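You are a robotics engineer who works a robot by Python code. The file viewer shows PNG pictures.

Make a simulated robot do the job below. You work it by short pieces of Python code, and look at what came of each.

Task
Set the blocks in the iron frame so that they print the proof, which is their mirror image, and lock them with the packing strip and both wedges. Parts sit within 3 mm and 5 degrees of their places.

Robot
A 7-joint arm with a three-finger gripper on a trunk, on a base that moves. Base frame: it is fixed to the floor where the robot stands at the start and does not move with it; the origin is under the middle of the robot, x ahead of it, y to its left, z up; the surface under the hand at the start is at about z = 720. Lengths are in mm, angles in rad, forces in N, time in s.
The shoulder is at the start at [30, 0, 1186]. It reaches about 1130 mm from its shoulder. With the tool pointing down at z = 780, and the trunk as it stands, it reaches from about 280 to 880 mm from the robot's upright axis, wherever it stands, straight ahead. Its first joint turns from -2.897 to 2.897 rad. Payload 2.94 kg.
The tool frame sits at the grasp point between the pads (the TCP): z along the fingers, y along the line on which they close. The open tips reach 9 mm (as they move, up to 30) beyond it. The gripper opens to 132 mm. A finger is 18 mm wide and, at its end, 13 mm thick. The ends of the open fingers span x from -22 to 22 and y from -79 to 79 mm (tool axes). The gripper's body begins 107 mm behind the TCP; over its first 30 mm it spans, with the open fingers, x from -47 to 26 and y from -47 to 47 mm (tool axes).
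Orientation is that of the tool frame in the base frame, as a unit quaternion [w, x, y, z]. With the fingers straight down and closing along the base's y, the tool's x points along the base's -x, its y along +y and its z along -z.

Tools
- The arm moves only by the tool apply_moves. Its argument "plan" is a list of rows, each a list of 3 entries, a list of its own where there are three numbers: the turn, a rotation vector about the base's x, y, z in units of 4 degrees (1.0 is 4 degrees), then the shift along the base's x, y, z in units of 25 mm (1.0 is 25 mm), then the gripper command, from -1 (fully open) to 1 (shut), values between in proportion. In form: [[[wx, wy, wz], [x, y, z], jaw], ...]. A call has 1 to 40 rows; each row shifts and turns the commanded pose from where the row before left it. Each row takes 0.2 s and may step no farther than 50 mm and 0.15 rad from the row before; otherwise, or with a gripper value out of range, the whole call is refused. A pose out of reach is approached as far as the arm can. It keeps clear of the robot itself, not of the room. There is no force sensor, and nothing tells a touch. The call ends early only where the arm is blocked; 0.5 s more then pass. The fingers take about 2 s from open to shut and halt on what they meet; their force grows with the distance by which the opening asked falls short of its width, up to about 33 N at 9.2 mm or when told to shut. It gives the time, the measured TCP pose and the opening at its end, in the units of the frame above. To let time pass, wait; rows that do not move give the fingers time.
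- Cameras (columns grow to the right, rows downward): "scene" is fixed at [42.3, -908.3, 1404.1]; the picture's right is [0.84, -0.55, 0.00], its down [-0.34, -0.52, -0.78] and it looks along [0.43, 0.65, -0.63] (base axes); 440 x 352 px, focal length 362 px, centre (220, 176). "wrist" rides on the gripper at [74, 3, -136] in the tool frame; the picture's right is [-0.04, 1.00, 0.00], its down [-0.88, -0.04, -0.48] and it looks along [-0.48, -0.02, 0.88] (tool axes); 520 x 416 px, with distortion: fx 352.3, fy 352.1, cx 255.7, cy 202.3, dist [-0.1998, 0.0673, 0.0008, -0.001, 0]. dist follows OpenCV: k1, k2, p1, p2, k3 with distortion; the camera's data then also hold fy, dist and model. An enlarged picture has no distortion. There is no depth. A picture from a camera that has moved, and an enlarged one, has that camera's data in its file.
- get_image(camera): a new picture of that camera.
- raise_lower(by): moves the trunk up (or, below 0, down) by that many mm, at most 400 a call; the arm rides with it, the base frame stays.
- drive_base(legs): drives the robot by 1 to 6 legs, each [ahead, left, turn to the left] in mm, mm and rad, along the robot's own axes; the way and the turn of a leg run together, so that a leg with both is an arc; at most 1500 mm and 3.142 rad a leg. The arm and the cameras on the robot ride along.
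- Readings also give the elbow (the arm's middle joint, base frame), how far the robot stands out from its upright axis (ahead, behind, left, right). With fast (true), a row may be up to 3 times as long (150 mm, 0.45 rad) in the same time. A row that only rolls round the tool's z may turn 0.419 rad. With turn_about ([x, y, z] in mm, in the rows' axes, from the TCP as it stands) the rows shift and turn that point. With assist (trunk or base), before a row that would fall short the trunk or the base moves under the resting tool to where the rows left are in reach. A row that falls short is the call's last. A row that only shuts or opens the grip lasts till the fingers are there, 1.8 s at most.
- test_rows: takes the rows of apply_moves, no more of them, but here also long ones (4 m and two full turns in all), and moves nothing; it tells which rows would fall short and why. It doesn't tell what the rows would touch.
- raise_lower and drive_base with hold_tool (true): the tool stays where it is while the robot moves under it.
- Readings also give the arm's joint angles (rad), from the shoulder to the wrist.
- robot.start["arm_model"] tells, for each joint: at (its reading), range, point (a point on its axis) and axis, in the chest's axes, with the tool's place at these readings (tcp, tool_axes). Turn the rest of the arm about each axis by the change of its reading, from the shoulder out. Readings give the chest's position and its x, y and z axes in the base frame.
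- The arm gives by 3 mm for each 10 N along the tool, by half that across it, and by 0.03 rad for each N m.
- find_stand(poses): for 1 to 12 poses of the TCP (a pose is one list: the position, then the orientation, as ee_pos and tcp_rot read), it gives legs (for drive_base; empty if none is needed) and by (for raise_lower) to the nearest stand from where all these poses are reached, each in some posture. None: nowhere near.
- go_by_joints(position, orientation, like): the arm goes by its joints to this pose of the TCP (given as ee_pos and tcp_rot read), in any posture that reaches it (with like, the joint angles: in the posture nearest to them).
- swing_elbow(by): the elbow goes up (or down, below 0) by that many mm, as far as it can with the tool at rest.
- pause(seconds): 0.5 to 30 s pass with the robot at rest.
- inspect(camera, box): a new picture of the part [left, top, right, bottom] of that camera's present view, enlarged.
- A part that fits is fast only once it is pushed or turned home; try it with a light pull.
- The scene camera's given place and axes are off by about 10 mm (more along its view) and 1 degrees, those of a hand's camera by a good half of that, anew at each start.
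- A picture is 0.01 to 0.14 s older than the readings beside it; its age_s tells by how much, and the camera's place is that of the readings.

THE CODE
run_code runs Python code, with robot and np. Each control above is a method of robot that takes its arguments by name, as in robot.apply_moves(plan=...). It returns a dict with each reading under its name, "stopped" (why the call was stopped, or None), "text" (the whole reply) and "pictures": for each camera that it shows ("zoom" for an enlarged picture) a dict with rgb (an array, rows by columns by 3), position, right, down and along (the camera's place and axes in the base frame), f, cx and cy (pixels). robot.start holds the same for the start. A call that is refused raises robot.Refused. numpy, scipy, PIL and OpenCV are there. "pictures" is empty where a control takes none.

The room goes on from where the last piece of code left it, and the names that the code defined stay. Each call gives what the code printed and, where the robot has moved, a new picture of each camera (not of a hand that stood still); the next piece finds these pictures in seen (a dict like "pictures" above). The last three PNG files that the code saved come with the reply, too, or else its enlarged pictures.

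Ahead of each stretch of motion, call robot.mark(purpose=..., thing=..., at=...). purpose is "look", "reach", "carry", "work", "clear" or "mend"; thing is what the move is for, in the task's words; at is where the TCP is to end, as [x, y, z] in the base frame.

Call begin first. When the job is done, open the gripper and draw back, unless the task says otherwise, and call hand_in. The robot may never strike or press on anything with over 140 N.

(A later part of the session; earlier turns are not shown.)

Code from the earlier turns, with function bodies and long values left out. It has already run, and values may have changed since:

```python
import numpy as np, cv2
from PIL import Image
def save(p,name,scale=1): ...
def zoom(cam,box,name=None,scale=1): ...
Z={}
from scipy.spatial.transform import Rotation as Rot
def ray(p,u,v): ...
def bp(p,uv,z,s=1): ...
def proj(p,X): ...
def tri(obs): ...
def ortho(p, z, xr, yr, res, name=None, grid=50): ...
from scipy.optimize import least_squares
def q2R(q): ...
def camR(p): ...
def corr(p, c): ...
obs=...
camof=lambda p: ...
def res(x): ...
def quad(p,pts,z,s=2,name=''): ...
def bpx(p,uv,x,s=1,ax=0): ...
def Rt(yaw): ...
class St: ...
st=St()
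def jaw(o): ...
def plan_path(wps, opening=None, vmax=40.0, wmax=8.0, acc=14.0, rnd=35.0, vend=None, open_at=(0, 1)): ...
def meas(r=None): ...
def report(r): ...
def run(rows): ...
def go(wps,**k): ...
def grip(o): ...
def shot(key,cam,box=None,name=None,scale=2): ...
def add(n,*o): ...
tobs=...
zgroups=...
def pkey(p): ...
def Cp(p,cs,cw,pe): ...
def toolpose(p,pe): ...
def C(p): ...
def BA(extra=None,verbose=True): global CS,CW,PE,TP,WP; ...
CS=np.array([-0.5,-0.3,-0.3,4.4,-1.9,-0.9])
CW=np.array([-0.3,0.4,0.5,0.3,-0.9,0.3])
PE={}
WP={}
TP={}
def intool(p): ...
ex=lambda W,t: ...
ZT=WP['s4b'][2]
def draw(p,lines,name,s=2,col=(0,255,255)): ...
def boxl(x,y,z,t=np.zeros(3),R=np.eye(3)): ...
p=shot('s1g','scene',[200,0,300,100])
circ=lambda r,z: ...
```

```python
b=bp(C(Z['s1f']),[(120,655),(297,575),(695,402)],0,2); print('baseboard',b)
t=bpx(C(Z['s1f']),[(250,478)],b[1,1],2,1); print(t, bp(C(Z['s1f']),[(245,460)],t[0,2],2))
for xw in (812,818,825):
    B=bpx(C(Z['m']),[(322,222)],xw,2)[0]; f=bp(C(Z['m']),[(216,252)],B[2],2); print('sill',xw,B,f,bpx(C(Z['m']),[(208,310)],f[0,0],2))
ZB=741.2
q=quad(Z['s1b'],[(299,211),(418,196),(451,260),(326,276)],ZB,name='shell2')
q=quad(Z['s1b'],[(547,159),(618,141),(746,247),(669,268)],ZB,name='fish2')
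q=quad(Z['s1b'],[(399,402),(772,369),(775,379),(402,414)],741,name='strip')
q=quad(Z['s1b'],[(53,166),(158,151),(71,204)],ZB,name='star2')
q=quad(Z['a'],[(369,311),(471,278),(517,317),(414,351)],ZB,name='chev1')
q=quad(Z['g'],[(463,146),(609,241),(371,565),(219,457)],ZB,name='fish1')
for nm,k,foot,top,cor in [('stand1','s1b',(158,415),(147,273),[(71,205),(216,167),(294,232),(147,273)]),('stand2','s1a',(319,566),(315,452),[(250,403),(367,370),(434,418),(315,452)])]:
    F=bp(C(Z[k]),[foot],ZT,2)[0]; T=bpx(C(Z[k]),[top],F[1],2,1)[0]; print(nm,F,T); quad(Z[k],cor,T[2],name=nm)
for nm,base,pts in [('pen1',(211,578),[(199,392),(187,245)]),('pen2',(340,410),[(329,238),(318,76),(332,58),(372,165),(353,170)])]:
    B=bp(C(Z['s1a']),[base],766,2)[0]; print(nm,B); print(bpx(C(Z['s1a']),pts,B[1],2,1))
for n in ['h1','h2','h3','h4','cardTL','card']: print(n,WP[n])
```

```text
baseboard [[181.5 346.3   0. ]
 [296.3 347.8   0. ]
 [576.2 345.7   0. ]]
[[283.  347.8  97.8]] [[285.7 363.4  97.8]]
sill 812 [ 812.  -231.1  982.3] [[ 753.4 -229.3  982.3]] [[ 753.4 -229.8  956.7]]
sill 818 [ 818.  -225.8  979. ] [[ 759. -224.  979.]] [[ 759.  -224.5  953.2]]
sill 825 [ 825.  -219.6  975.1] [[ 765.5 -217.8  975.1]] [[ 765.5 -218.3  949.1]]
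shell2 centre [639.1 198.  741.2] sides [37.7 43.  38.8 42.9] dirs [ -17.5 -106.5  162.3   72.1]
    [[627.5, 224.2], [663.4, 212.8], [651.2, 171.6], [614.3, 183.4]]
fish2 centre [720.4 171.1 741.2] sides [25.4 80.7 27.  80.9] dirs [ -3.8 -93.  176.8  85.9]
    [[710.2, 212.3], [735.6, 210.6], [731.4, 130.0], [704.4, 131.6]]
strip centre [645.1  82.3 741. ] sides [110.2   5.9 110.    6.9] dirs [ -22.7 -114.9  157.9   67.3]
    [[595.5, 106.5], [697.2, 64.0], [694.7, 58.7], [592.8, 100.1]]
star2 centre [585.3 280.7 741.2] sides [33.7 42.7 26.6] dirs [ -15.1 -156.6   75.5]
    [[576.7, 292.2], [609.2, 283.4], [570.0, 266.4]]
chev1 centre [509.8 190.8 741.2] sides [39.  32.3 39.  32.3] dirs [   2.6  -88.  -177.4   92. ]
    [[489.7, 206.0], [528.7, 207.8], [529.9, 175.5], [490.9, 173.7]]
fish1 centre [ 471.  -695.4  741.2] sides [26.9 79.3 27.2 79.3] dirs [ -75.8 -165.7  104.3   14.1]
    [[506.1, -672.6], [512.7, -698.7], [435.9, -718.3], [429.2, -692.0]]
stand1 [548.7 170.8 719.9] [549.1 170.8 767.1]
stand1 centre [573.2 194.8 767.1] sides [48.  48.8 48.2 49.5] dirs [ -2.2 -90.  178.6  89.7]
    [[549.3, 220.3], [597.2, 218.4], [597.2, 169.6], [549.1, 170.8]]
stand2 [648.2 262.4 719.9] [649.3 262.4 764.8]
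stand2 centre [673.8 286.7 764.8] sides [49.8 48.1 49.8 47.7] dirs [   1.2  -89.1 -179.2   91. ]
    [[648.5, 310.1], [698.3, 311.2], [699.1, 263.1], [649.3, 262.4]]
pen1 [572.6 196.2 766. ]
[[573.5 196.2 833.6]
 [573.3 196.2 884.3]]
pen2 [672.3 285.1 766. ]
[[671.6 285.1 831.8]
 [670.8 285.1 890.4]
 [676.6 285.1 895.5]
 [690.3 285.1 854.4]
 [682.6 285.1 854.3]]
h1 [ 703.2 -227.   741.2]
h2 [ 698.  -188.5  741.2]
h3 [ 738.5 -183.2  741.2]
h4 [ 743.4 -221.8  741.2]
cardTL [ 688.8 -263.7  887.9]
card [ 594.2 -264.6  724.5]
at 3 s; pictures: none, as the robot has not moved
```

```python
from scipy.ndimage import map_coordinates, gaussian_filter1d
ZF=738.9
def profile(p,A,B,n,w=3.0,step=0.05,m=40):
    # mean colour profile across the 3D segment AB, along the 3D direction n, +-w mm
    c=C(p); A=np.array(A,float);B=np.array(B,float); n=np.array(n,float); d=np.arange(-w,w+1e-9,step)
    P=A+(B-A)*np.linspace(0,1,m)[:,None,None]+d[None,:,None]*n
    uv=proj(c,P.reshape(-1,3))-0.5; im=p['rgb'].astype(float)
    ok=(uv[:,0]>0)&(uv[:,0]<im.shape[1]-1)&(uv[:,1]>0)&(uv[:,1]<im.shape[0]-1)
    v=np.stack([map_coordinates(im[...,k],[uv[:,1],uv[:,0]],order=1) for k in range(3)],1).reshape(m,len(d),3)
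    ok=ok.reshape(m,len(d)).all(1)
    return d,(v[ok].mean(0) if ok.any() else None)
def edges(p,A,B,n,w=3.0,top=3):
    d,v=profile(p,A,B,n,w)
    if v is None: return None
    g=np.linalg.norm(gaussian_filter1d(v,2,axis=0,order=1),axis=1)/0.05; sg=np.sign(gaussian_filter1d(v.sum(1),2,order=1))
    pk=[i for i in range(1,len(g)-1) if g[i]>g[i-1] and g[i]>=g[i+1]]; pk=sorted(pk,key=lambda i:-g[i])[:top]
    return [(round(float(d[i]),2),int(g[i]*sg[i])) for i in sorted(pk)]
a=ortho(C(Z['w1c']),ZF,(470,555),(-205,20),0.2,None,10); b=ortho(C(Z['e']),ZF,(400,555),(-205,20),0.2,None,10)
Image.fromarray(np.vstack([a,b])).save('z0.png')
shot('w1f','wrist',[215,120,295,184],'z1.png')
Z['h2']=shot('h2','scene',[250,238,310,286],'z2.png')
```

```text
at 3 s; pictures: z0.png, z1.png, z2.png
```

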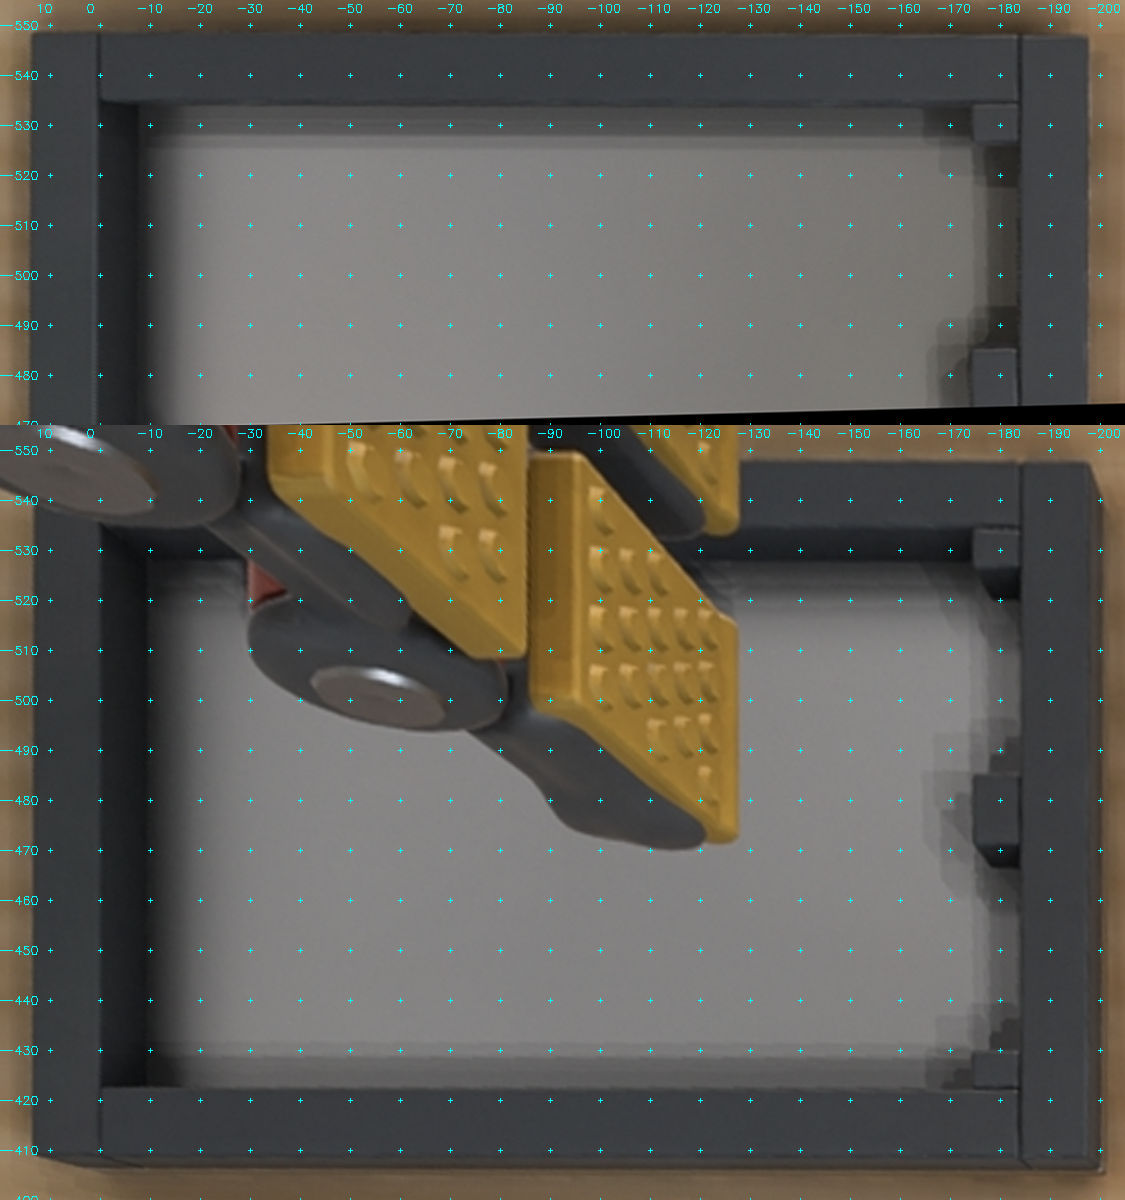

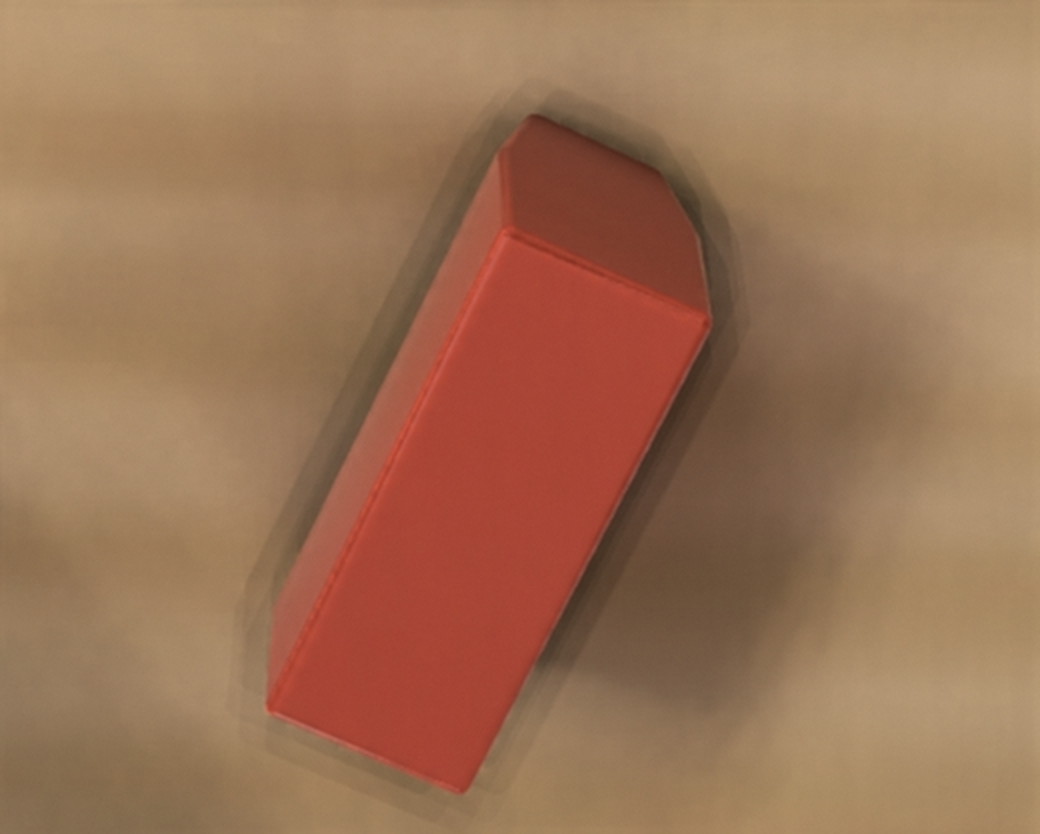

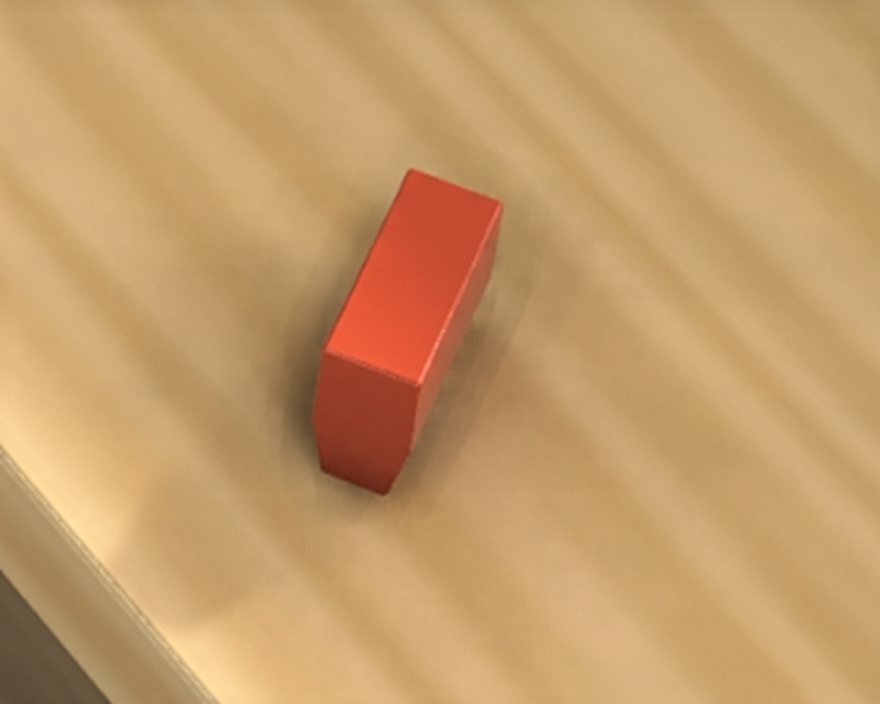

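```python
def bpl(p,uv,P0,n,s=2):
    uv=np.atleast_2d(np.array(uv,float))/s; d=ray(p,uv[:,0],uv[:,1]); t=((P0-p['position'])@n)/(d@n); return p['position']+d*t[:,None]
ZW=WP['w1'][2]; print(ZW)
X=quad(Z['w1f'],[(507,228),(712,320),(463,796),(267,711)],ZW,name='wedge1')
n=(X[3]-X[0]+X[2]-X[1]); n/=np.linalg.norm(n); e=np.cross([0,0,1],n)
Y=bpl(C(Z['w1f']),[(507,228),(712,320),(699,238),(658,169),(531,114),(497,157)],X[:2].mean(0),n); print(np.c_[(Y-X[:2].mean(0))@e,Y[:,2]-ZT])
X=quad(Z['h2'],[(326,351),(419,386),(503,203),(410,168)],ZW,name='wedge2')
n=(X[3]-X[0]+X[2]-X[1]); n/=np.linalg.norm(n); e=np.cross([0,0,1],n)
Y=bpl(C(Z['h2']),[(326,351),(419,386),(409,452),(386,495),(321,470),(314,418)],X[:2].mean(0),n); print(np.c_[(Y-X[:2].mean(0))@e,Y[:,2]-ZT])
def ax(a): a=np.radians(a); return np.array([np.cos(a),np.sin(a),0]),np.array([-np.sin(a),np.cos(a),0])
def rect_edges(p,c,a,L,W,z,w=2.0):
    u,v=ax(a); c=np.array([c[0],c[1],z])
    for nm,n,t,h,l in [('+u',u,v,L,W),('-u',-u,v,L,W),('+v',v,u,W,L),('-v',-v,u,W,L)]:
        print('  ',nm,[edges(p,c+n*h/2+t*l*a0,c+n*h/2+t*l*a1,n,w) for a0,a1 in [(-.42,-.1),(.1,.42)]])
shot('w1g','wrist',[200,203,280,267],'z0.png')
print('shell1'); rect_edges(Z['w1g'],(720.8,-205.1),7.6,39.5,39.5,ZB)
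print('fish1'); rect_edges(Z['g'],(471,-695.4),14.2,79,27,ZB)
print('floor', bpx(C(Z['c']),[(300,195),(432,148)],0.3,2,1), bpx(C(Z['c']),[(394,607),(394,618)],-197.6,2,1))
print('floor',bpx(C(Z['w1c']),[(815,310),(870,110)],0.3,2,1))
```

```text
748.4507772988926
wedge1 centre [ 626.8 -197.2  748.5] sides [15.3 39.2 15.3 39. ] dirs [  66.2  -24.4 -114.6  155.5]
    [[605.9, -196.1], [612.1, -182.1], [647.8, -198.3], [641.4, -212.2]]
[[-7.7 28.9]
 [ 7.7 28.3]
 [ 7.6 11. ]
 [ 4.9 -1.3]
 [-5.4 -0.2]
 [-8.3 14.1]]
wedge2 centre [ 433.2 -547.9  748.5] sides [14.9 39.1 15.4 39.3] dirs [ -58.6   30.6  120.5 -148.7]
    [[412.6, -551.6], [420.3, -564.3], [454.0, -544.4], [446.2, -531.2]]
[[ 7.5 28.5]
 [-7.5 28.7]
 [-7.6 12.4]
 [-5.2 -0. ]
 [ 5.5 -0.2]
 [ 7.8 11.7]]
shell1
   +u [[(0.05, 12), (0.6, -255), (1.05, 23)], [(0.0, 12), (0.55, -243), (1.05, 25)]]
   -u [[(-0.7, -51), (0.4, -148), (1.15, -43)], [(-0.7, -117), (0.5, -50), (1.2, -70)]]
   +v [[(-0.3, -216), (0.6, -295), (1.0, 74)], [(-0.25, -176), (0.35, -111), (0.9, 16)]]
   -v [[(0.1, -362), (0.6, 33), (1.8, 34)], [(0.1, -224), (0.65, 32), (1.85, 31)]]
fish1
   +u [[(-0.8, 12), (0.15, -199), (1.1, 11)], [(-0.75, 8), (0.15, -151), (1.1, 7)]]
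   -u [[(-1.15, 9), (-0.3, -103), (1.7, -65)], [(-1.15, 8), (-0.05, -95), (1.75, -72)]]
   +v [[(-0.5, 17), (0.3, -345), (1.1, 36)], [(-0.5, 14), (0.25, -301), (1.05, 35)]]
   -v [[(-0.45, 10), (0.2, -212), (1.8, -21)], [(-0.45, 10), (0.3, -203), (1.75, -24)]]
floor [[484.4   0.3 724.6]
 [533.7   0.3 725.1]] [[ 407.8 -197.6  726.6]
 [ 407.6 -197.6  722.6]]
floor [[534.5   0.3 727.3]
 [489.5   0.3 723.8]]
at 3 s; pictures: z0.png
```

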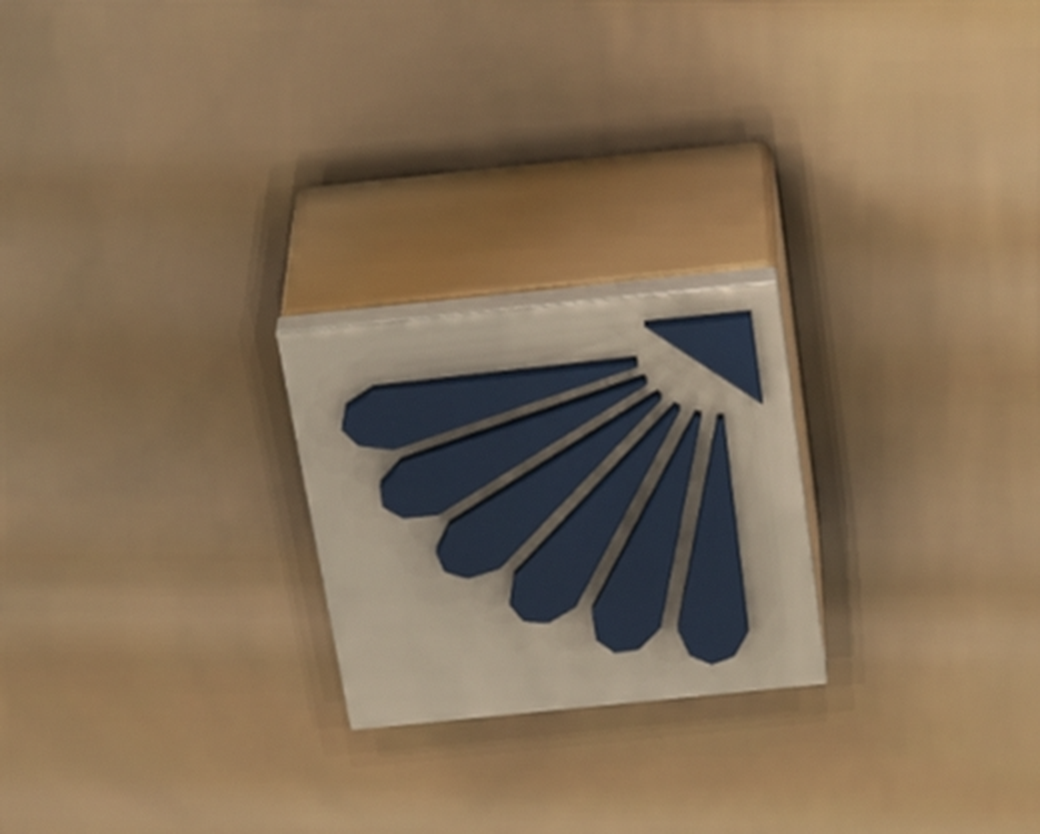

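```python
def sync():
    p,y,t=meas(); st.pos=p.copy(); st.yaw=st.yaw+((y-st.yaw+180)%360-180)
sync()
r=go([(680,-204,812,7.6),(714,-205.5,780,7.6)],opening=50,vmax=35)
shot('w2a','wrist',[150,105,370,281],'z0.png')
shot('s2a','scene',[255,40,385,144],'z1.png')
```

```text
t 5.0 pos [ 713.  -204.6  779.9] cmd [ 714.  -205.5  780. ] yaw 7.68 cmd 7.60 lean [-0.46, -0.03] open 54.7 stopped None j [0.29, 0.93, 0.38, 1.11, -0.0, 0.72, -0.43]
at 5 s; pictures: scene, wrist, z0.png, z1.png
```

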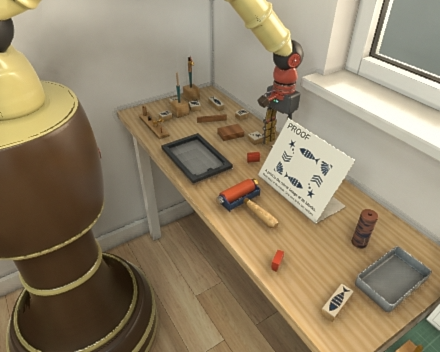

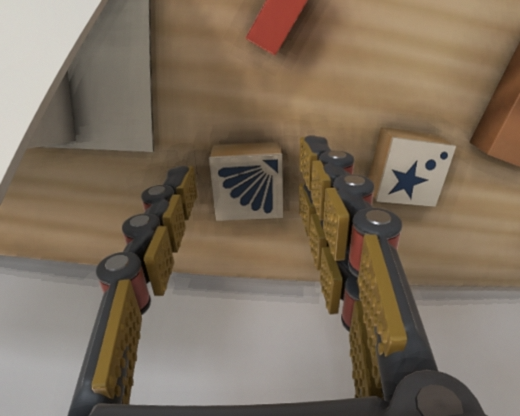

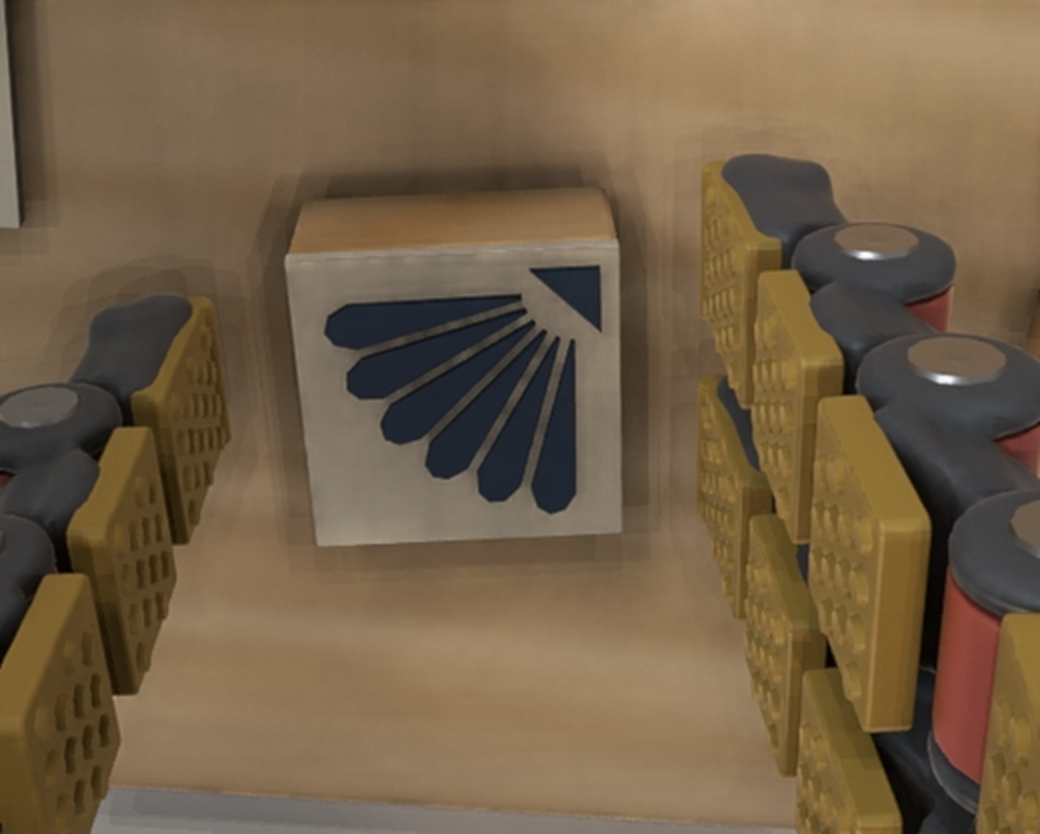

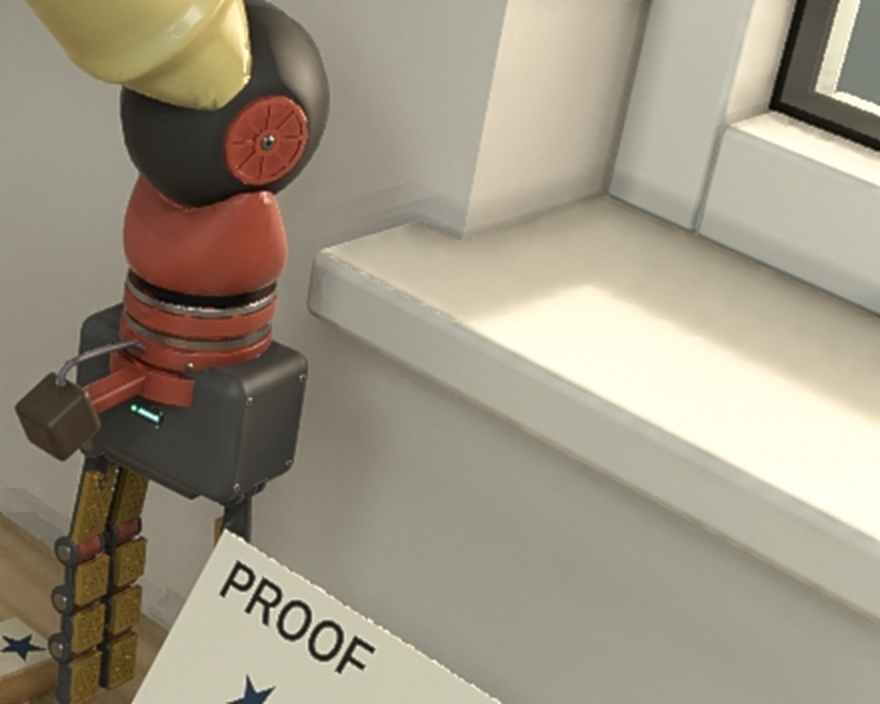

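```python
shot('w2b','wrist',[365,115,485,211],'z0.png')
shot('w2c','wrist',[225,0,335,88],'z1.png')
print(robot.inspect(camera='wrist',box=[0,0,520,416])['text'])
```

```text
0.86 times; it has an f, cx and cy of its own
at 5 s; pictures: z0.png, z1.png
```

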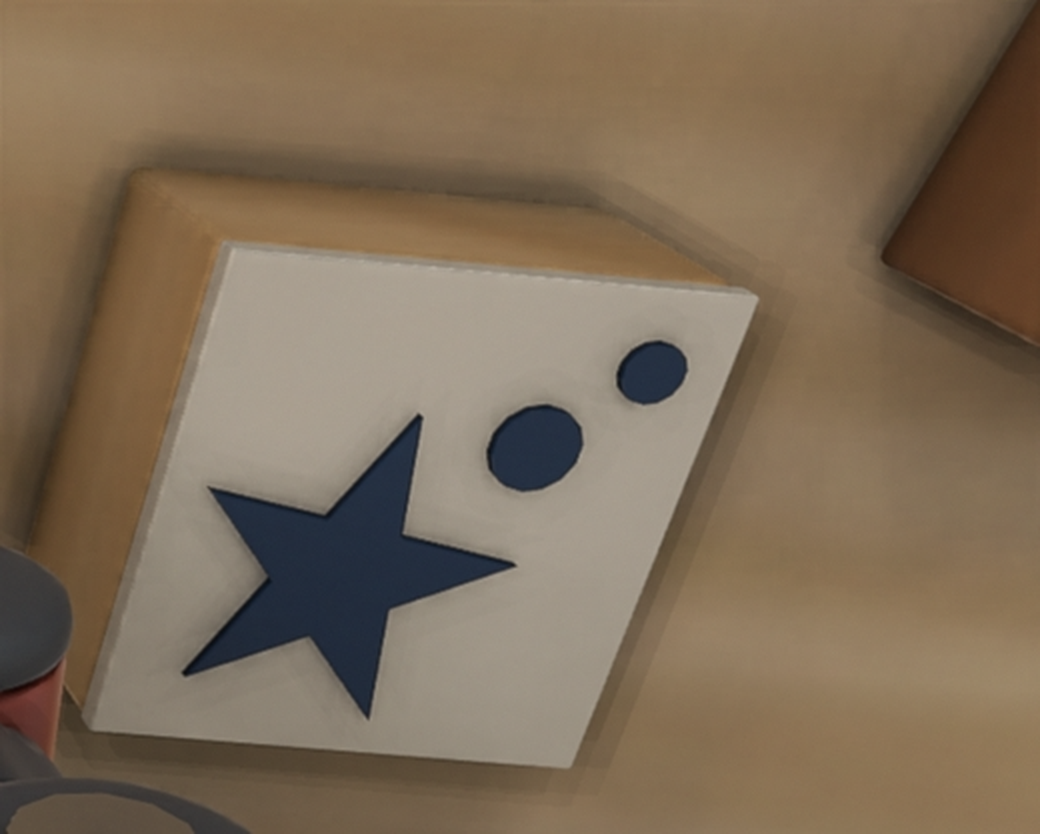

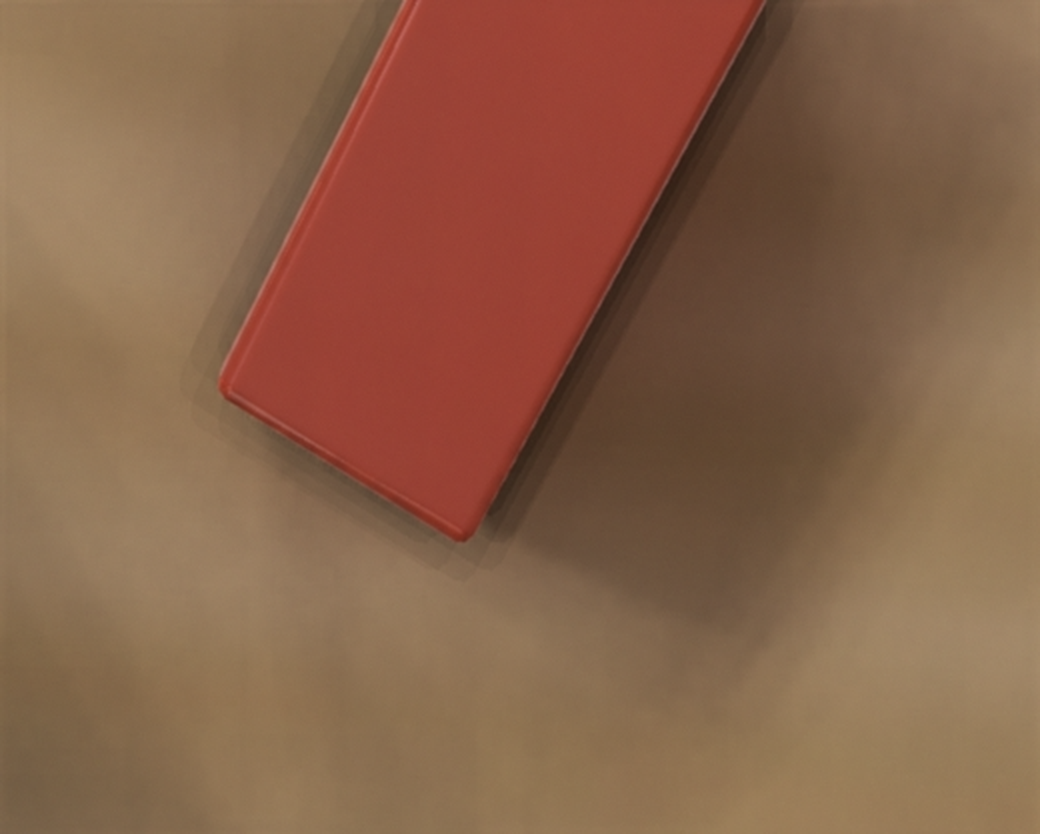

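```python
obs['h1']=[('w1g',(278,335)),('w2a',(287,262))]; obs['h2']=[('w1g',(776,281)),('w2a',(618,245))]
add('h3',('w1g',(826,683)),('w2a',(622,532))); add('h4',('w1g',(352,729)),('w2a',(318,546)))
add('h1b',('w1g',(298,190)),('w2a',(303,202))); add('h2b',('w1g',(770,142)),('w2a',(601,186)))
obs['s1']=[('l',(289,121)),('f',(749,419)),('w2b',(760,298))]; obs['s4']=[('l',(375,188)),('f',(567,420)),('w2b',(234,249))]
add('s2',('w2b',(570,768))); add('s3',('w2b',(92,730))); add('s4b',('w2b',(133,168)))
add('dot1',('w2b',(653,373)),('f',(718,441)),('l',(321,121))); add('dot2',('w2b',(536,449)),('f',(683,464)),('l',(356,125)))
add('w2',('w2c',(466,545)),('w1f',(463,796))); add('w3',('w2c',(220,394)),('w1f',(267,711)))
obs['F_nr']=[('c',(393,571))]; del obs['F_nr']; zgroups[0].remove('F_nr')
for n,uv in [('sc1',(245,399)),('sc2',(303,377)),('sc3',(240,485)),('sc4',(289,463)),('camlow',(57,461)),('camout',(15,407))]: tobs[n].append(('s2a',uv))
BA(ex,False)
for n in ['h1','h2','h3','h4','h1b','s1','s2','s3','s4','s4b','dot1','F_nl','F_inl','F_ifl','F_fr','w2','A+']: print(n,(WP|TP)[n])
H=np.array([WP[n] for n in ['h1','h2','h3','h4']]); print(H.mean(0),[np.round(np.linalg.norm(H[i]-H[i-1]),2) for i in range(4)],np.degrees(np.arctan2(*(H[2]-H[1]+H[3]-H[0])[1::-1])))
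```

```text
off s2a sc3 [-4.7  1.2]
cost 74.15815268059578 CS [-0.55, -0.26, -0.32, -2.03, -1.37, -9.24] CW [-0.33, 0.41, 0.57, 2.17, -4.69, -3.86] sd [0.08, 0.08, 0.1, 0.24, 0.31, 0.62]
pose (np.float64(413.8), np.float64(-277.1), np.float64(956.7)) [0.07, -0.01, 0.04, -0.13, 0.02, 0.03]
pose (np.float64(589.3), np.float64(-201.0), np.float64(901.5)) [-0.18, -0.0, -0.09, 0.27, -0.6, -0.17]
pose (np.float64(713.0), np.float64(-204.6), np.float64(779.9)) [0.04, 0.02, 0.0, -0.12, 0.56, 0.13]
h1 [ 705.1 -228.4  741.3]
h2 [ 699.8 -189.6  741.3]
h3 [ 738.7 -184.5  741.3]
h4 [ 743.8 -223.4  741.3]
h1b [ 705.  -228.4  719.8]
s1 [684.6 -90.6 741.3]
s2 [723.7 -91.1 741.3]
s3 [ 723.4 -130.1  741.3]
s4 [ 684.2 -129.7  741.1]
s4b [ 684.4 -129.7  719.8]
dot1 [690.7 -96.7 741.8]
F_nl [409.9  13.9 738.3]
F_inl [423.2   0.2 738.3]
F_ifl [536.   -0.5 738.4]
F_fr [ 547.6 -197.9  738.3]
w2 [ 648.1 -199.3  748.3]
A+ [21.8 28.4 30.4]
[ 721.8 -206.5  741.3] [np.float64(38.96), np.float64(39.14), np.float64(39.23), np.float64(39.2)] 7.41875826915891
at 5 s; pictures: none, as the robot has not moved
```

```python
sync()
def go(wps,opening=None,delay=0,**k):
    rows=plan_path(wps,**k)
    if opening is not None:
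        for i,r_ in enumerate(rows):
            if i>=delay: r_[2]=jaw(opening)
    return run(rows)
r=go([(722.0,-207.0,764.9,7.4)],vmax=12,acc=5)
```

```text
t 6.2 pos [ 721.4 -205.2  764.7] cmd [ 722.  -207.   764.9] yaw 7.11 cmd 7.40 lean [-0.11, -0.12] open 50.1 stopped None j [0.29, 0.97, 0.38, 1.08, -0.0, 0.71, -0.41]
at 6 s; pictures: scene, wrist
```

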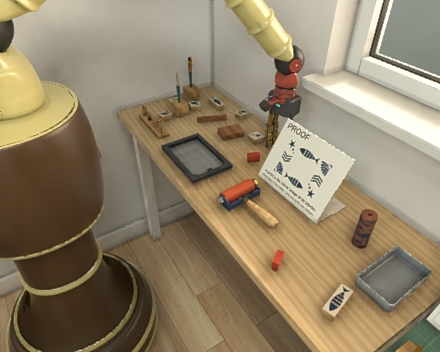

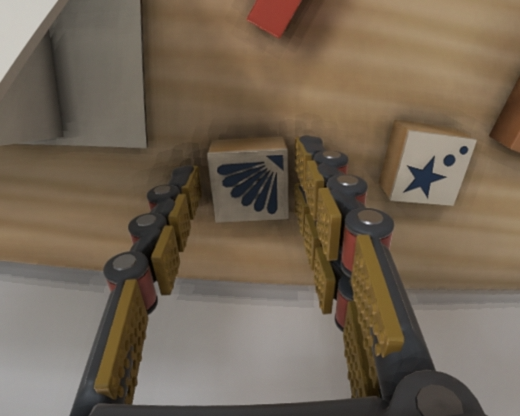

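```python
def Cr(p): return corr(p,CS if camof(p)=='scene' else CW)
def find_edge(p,c,A,B,w,feat=None,pol=0):
    # strongest edge across image segment of AB within +-w px; returns image point, strength
    a,b=proj(c,[A,B]); t=(b-a)/np.linalg.norm(b-a); n=np.array([-t[1],t[0]]); d=np.arange(-w,w+.01,.25); m=max(4,int(np.linalg.norm(b-a)))
    P=a+(b-a)*np.linspace(0,1,m)[:,None,None]+d[None,:,None]*n-0.5; im=p['rgb'].astype(float)
    if P[...,0].min()<0 or P[...,1].min()<0 or P[...,0].max()>im.shape[1]-1 or P[...,1].max()>im.shape[0]-1: return None
    v=np.stack([map_coordinates(im[...,k],[P[...,1],P[...,0]],order=1).mean(0) for k in range(3)],1)
    if feat=='chroma': v=np.stack([(v[:,0]-v[:,2])/(v.sum(1)+30)*500,v.sum(1)/8],1)
    g=np.linalg.norm(gaussian_filter1d(v,2.5,axis=0,order=1,mode='nearest'),axis=1)*4
    i=int(np.argmax(g[2:-2]))+2; den=g[i-1]-2*g[i]+g[i+1]; off=0.5*(g[i-1]-g[i+1])/den if den<0 else 0
    return (a+b)/2+n*(d[i]+0.25*np.clip(off,-1,1)),g[i]
def fit_model(p,c,model,x0,prior,ws=(14,7,4),name=None,feat='chroma',thr=3):
    x=np.array(x0,float); x0=x.copy(); prior=np.array(prior,float)
    for w in ws:
        S=model(x); E=[find_edge(p,c,A,B,w,feat) for A,B in S]; use=[i for i,e in enumerate(E) if e is not None and e[1]>thr]
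        def res(x):
            S=model(x); r=[]
            for i in use:
                a,b=proj(c,S[i]); t=(b-a)/np.linalg.norm(b-a); r.append(((E[i][0]-a)@np.array([-t[1],t[0]]))/0.3)
            return np.r_[r,(x-x0)/prior]
        s=least_squares(res,x,loss='soft_l1' if w==ws[0] else 'cauchy',f_scale=1.5); x=s.x
    r=res(x)[:len(use)]*0.3
    if name:
        im=cv2.resize(np.ascontiguousarray(p['rgb'].astype(np.uint8)),None,fx=2,fy=2,interpolation=cv2.INTER_CUBIC)
        for A,B in model(x):
            uv=proj(c,[A,B])*2-.5; cv2.polylines(im,[np.round(uv*16).astype(np.int32)],False,(0,255,255),1,cv2.LINE_AA,4)
        for i,rr in zip(use,r): cv2.circle(im,tuple(np.round(E[i][0]*2-.5).astype(int).tolist()),2,(0,255,0) if abs(rr)<0.8 else (255,0,255),-1)
        Image.fromarray(im).save(name)
    return x,(int((np.abs(r)<0.8).sum()),len(model(x)))
def pose6(x): return np.array(x[:3]),Rot.from_euler('xy',x[4:6],degrees=True).as_matrix()@Rot.from_euler('z',x[3],degrees=True).as_matrix()
def block_model(c,L,W,x0,face=2.0,sides=(0,1,2,3),step=5.0):
    # x = top centre x,y,z, yaw, tilt x, tilt y
    t0,R0_=pose6(x0); segs=[]
    for k,(n,h,l) in enumerate([((1,0),L,W),((0,1),W,L),((-1,0),L,W),((0,-1),W,L)]):
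        if k not in sides: continue
        n=np.array([n[0],n[1],0.]); t=np.array([-n[1],n[0],0]); vis=(c['position']-(t0+R0_@n*h/2))@(R0_@n)>0
        m=max(2,int((l-3)/step)); e=np.linspace(-l/2+1.5,l/2-1.5,m+1)
        for a,b in zip(e[:-1],e[1:]): segs.append([n*h/2+t*a-[0,0,face*vis],n*h/2+t*b-[0,0,face*vis]])
    segs=np.array(segs)
    def model(x):
        t,R=pose6(x); return segs@R.T+t
    return model
def box_for(cam,pts,margin=8,minw=87):
    p=robot.get_image(camera=cam)['pictures'][cam]; uv=proj(Cr(p),pts); H,W=p['rgb'].shape[:2]
    lo=uv.min(0)-margin; hi=uv.max(0)+margin; c=(lo+hi)/2; w=max(hi[0]-lo[0],(hi[1]-lo[1])*1.25,minw if cam=='wrist' else 73); w=min(w,W); h=w*0.8
    c=np.clip(c,[w/2,h/2],[W-w/2,H-h/2]); return [c[0]-w/2,c[1]-h/2,c[0]+w/2,c[1]+h/2]
def corners(x,L,W):
    t,R=pose6(x); return np.array([[a*L/2,b*W/2,0] for a,b in [(1,1),(-1,1),(-1,-1),(1,-1)]])@R.T+t
def see(x0,L,W,name='z0.png',cam='wrist',prior=(5,5,3,5,.3,.3),margin=14,ws=(14,7,4),**k):
    x0=np.r_[x0,np.zeros(6-len(x0))]; p=shot('tmp',cam,box_for(cam,corners(x0,L,W),margin)); c=Cr(p)
    x,q=fit_model(p,c,block_model(c,L,W,x0,**k),x0,prior,name=name,ws=ws)
    ee,yaw,_=meas(); t=p['R'].T@(x[:3]-ee)
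    print('seen',np.round(x,2).tolist(),q,'in tool',np.round(t,2).tolist(),'dyaw %.2f'%((x[3]-yaw+45)%90-45))
    return x
BS=39.2
x=see([722,-206.5,741.3,7.4],BS,BS)
x=see([704,-110.4,741.3,-0.6],BS,BS,'z1.png')
```

```text
seen [721.82, -206.07, 740.81, 7.42, 0.05, -0.04] (28, 28) in tool [-0.36, -0.88, 23.89] dyaw 0.31
seen [704.17, -110.52, 741.09, -0.59, -0.01, 0.08] (28, 28) in tool [5.33, 96.13, 23.44] dyaw -7.70
at 6 s; pictures: z0.png, z1.png
```

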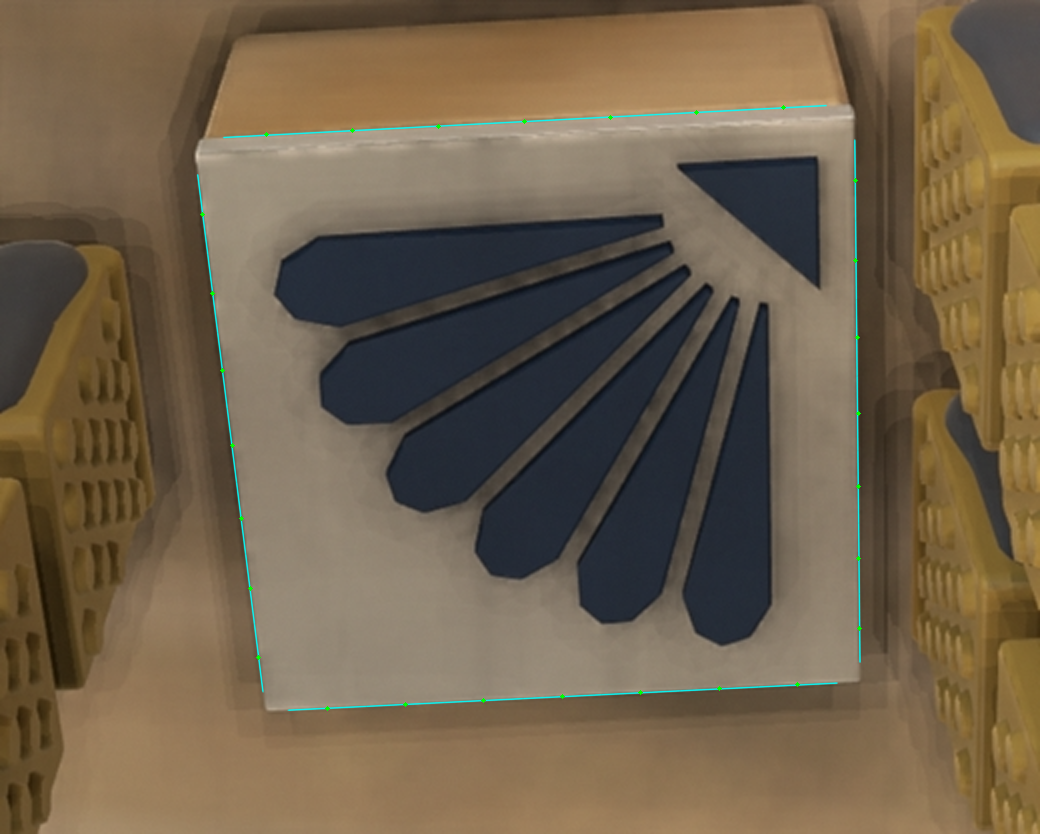

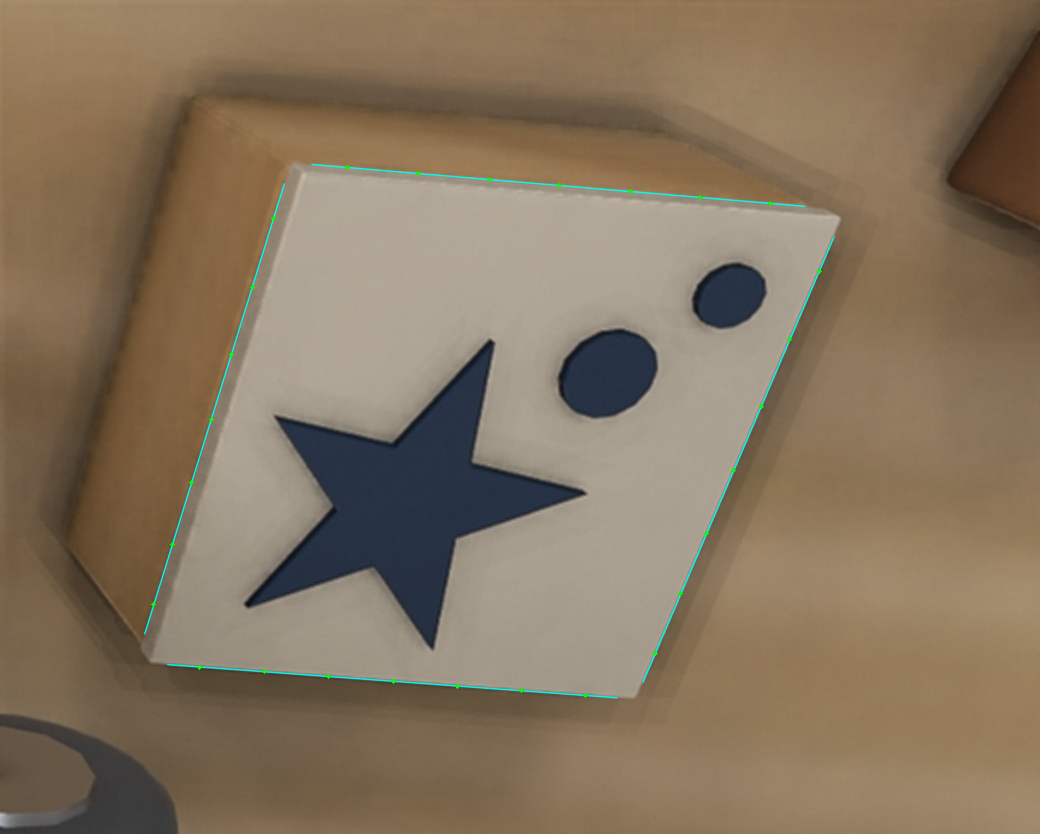

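```python
r=grip(35.0)
x=see([721.8,-205.5,741,7.2],BS,BS,prior=(5,5,3,5,2,2))
```

```text
t 7.0 pos [ 721.8 -205.5  764.7] cmd [ 722.  -207.   764.9] yaw 7.11 cmd 7.40 lean [-0.1, -0.24] open 39.5 stopped None j [0.29, 0.97, 0.37, 1.07, -0.0, 0.72, -0.41]
seen [723.35, -203.76, 736.15, 7.19, 1.0, -4.16] (19, 28) in tool [-1.82, 1.64, 28.54] dyaw 0.08
at 7 s; pictures: scene, wrist, z0.png
```

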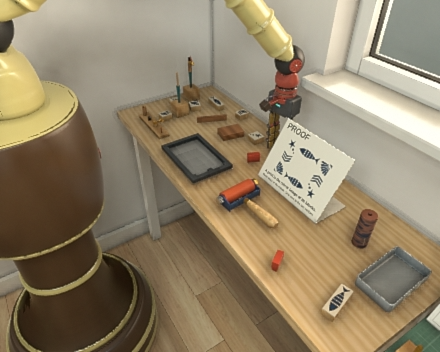

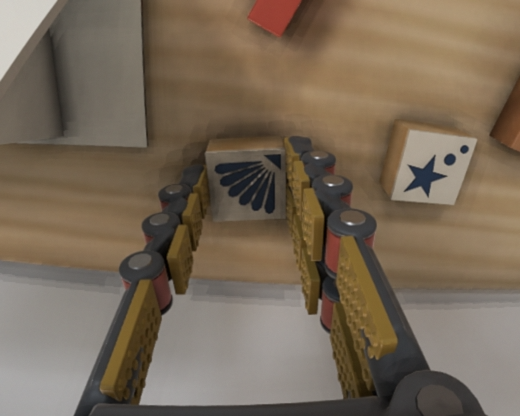

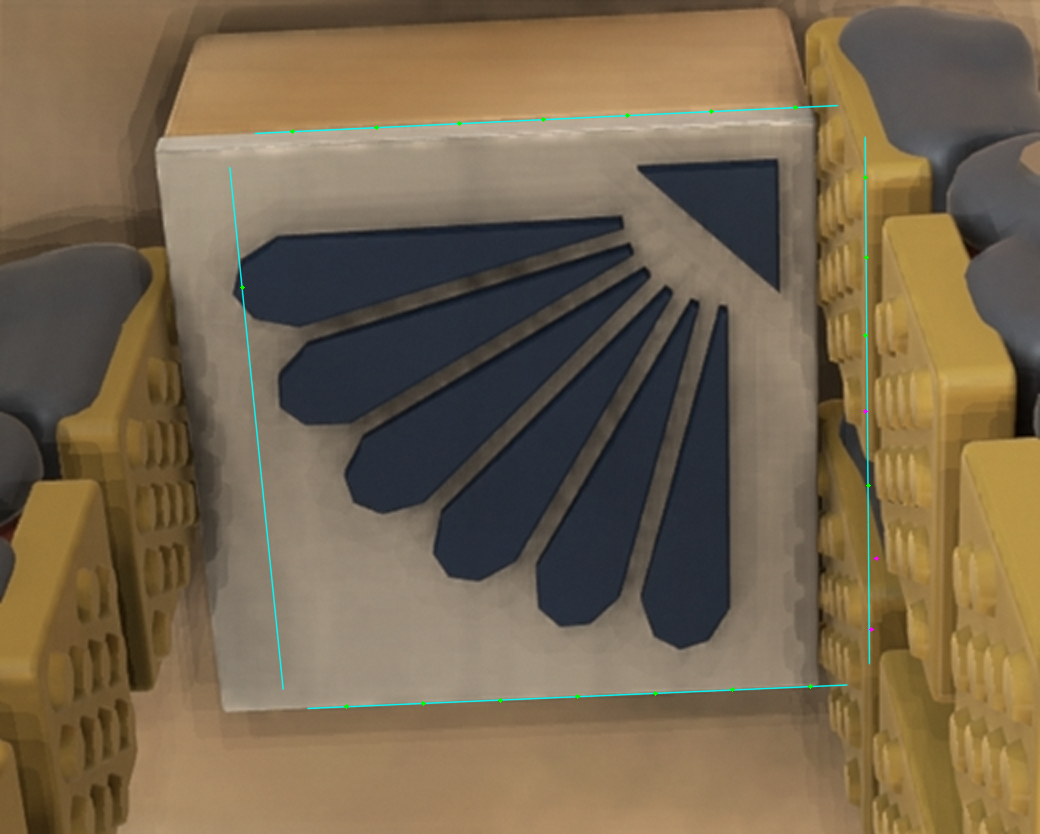

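```python
x=see([721.9,-207,741,7.2],BS,BS,prior=(5,5,3,5,1,1),ws=(8,5,3))
```

```text
seen [721.7, -207.56, 740.99, 7.02, 0.05, 0.15] (28, 28) in tool [0.3, -1.94, 23.72] dyaw -0.09
at 7 s; pictures: z0.png
```

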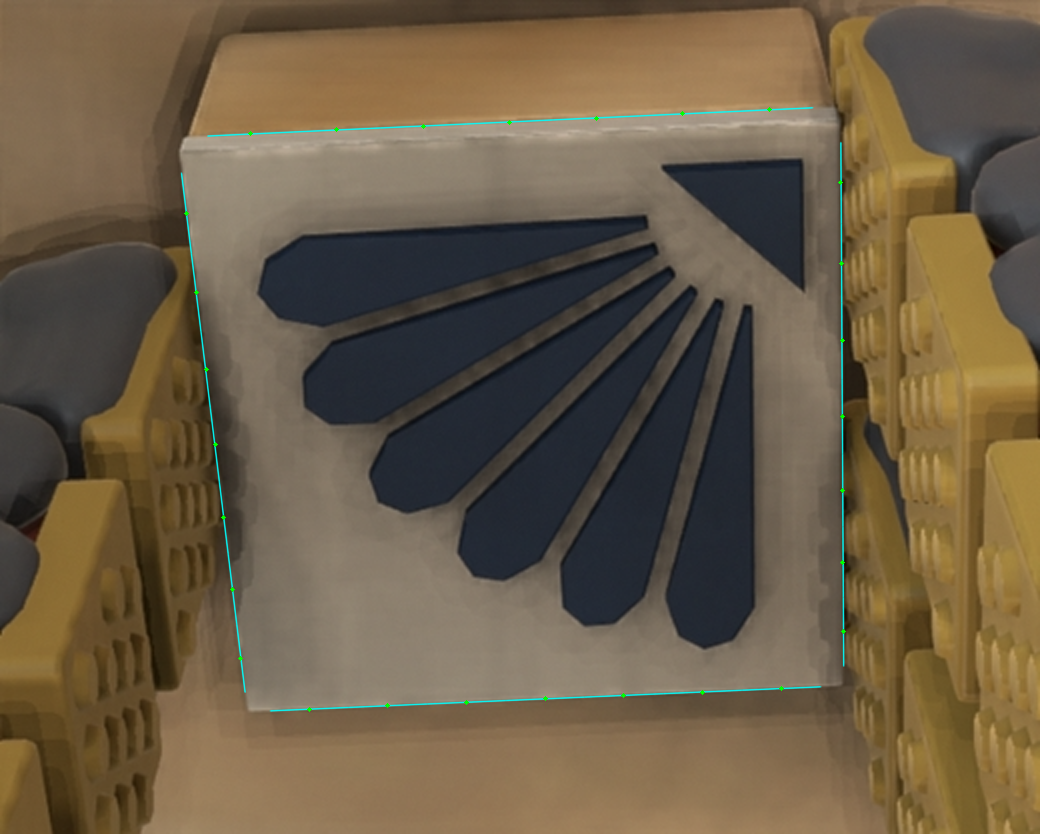

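```python
sync()
robot.mark(purpose='carry',thing='shell block',at=[516.5,-21,772])
r=go([(717,-205,784,7.1),(672,-185,818,0),(530,-35,815,-85),(516,-22,789,-90.2)],rnd=[12,35,25])
def held(t,L,W,name='z0.png',**k):
    ee,yaw,_=meas(); R=q2R(st.last['tcp_rot']); c=ee+R@np.array(t[:3])
    return see(np.r_[c,yaw+t[3]],L,W,name,prior=(5,5,3,5,1,1),ws=(8,5,3),**k)
x=held([0.3,-1.94,23.7,0],BS,BS)
shot('w3a','wrist',[130,70,400,286],'z1.png')
shot('s3a','scene',[160,105,240,169],'z2.png')
```

```text
t 11.5 pos [515.8 -22.9 789.7] cmd [516. -22. 789.] yaw -90.00 cmd -90.20 lean [-0.16, 0.16] open 39.5 stopped None j [0.05, 0.46, 0.67, 1.7, 0.02, 0.3, 1.5]
seen [513.76, -21.61, 767.9, -90.04, 1.82, -0.09] (18, 28) in tool [1.23, -1.98, 21.81] dyaw -0.04
at 12 s; pictures: scene, wrist, z0.png, z1.png, z2.png
```

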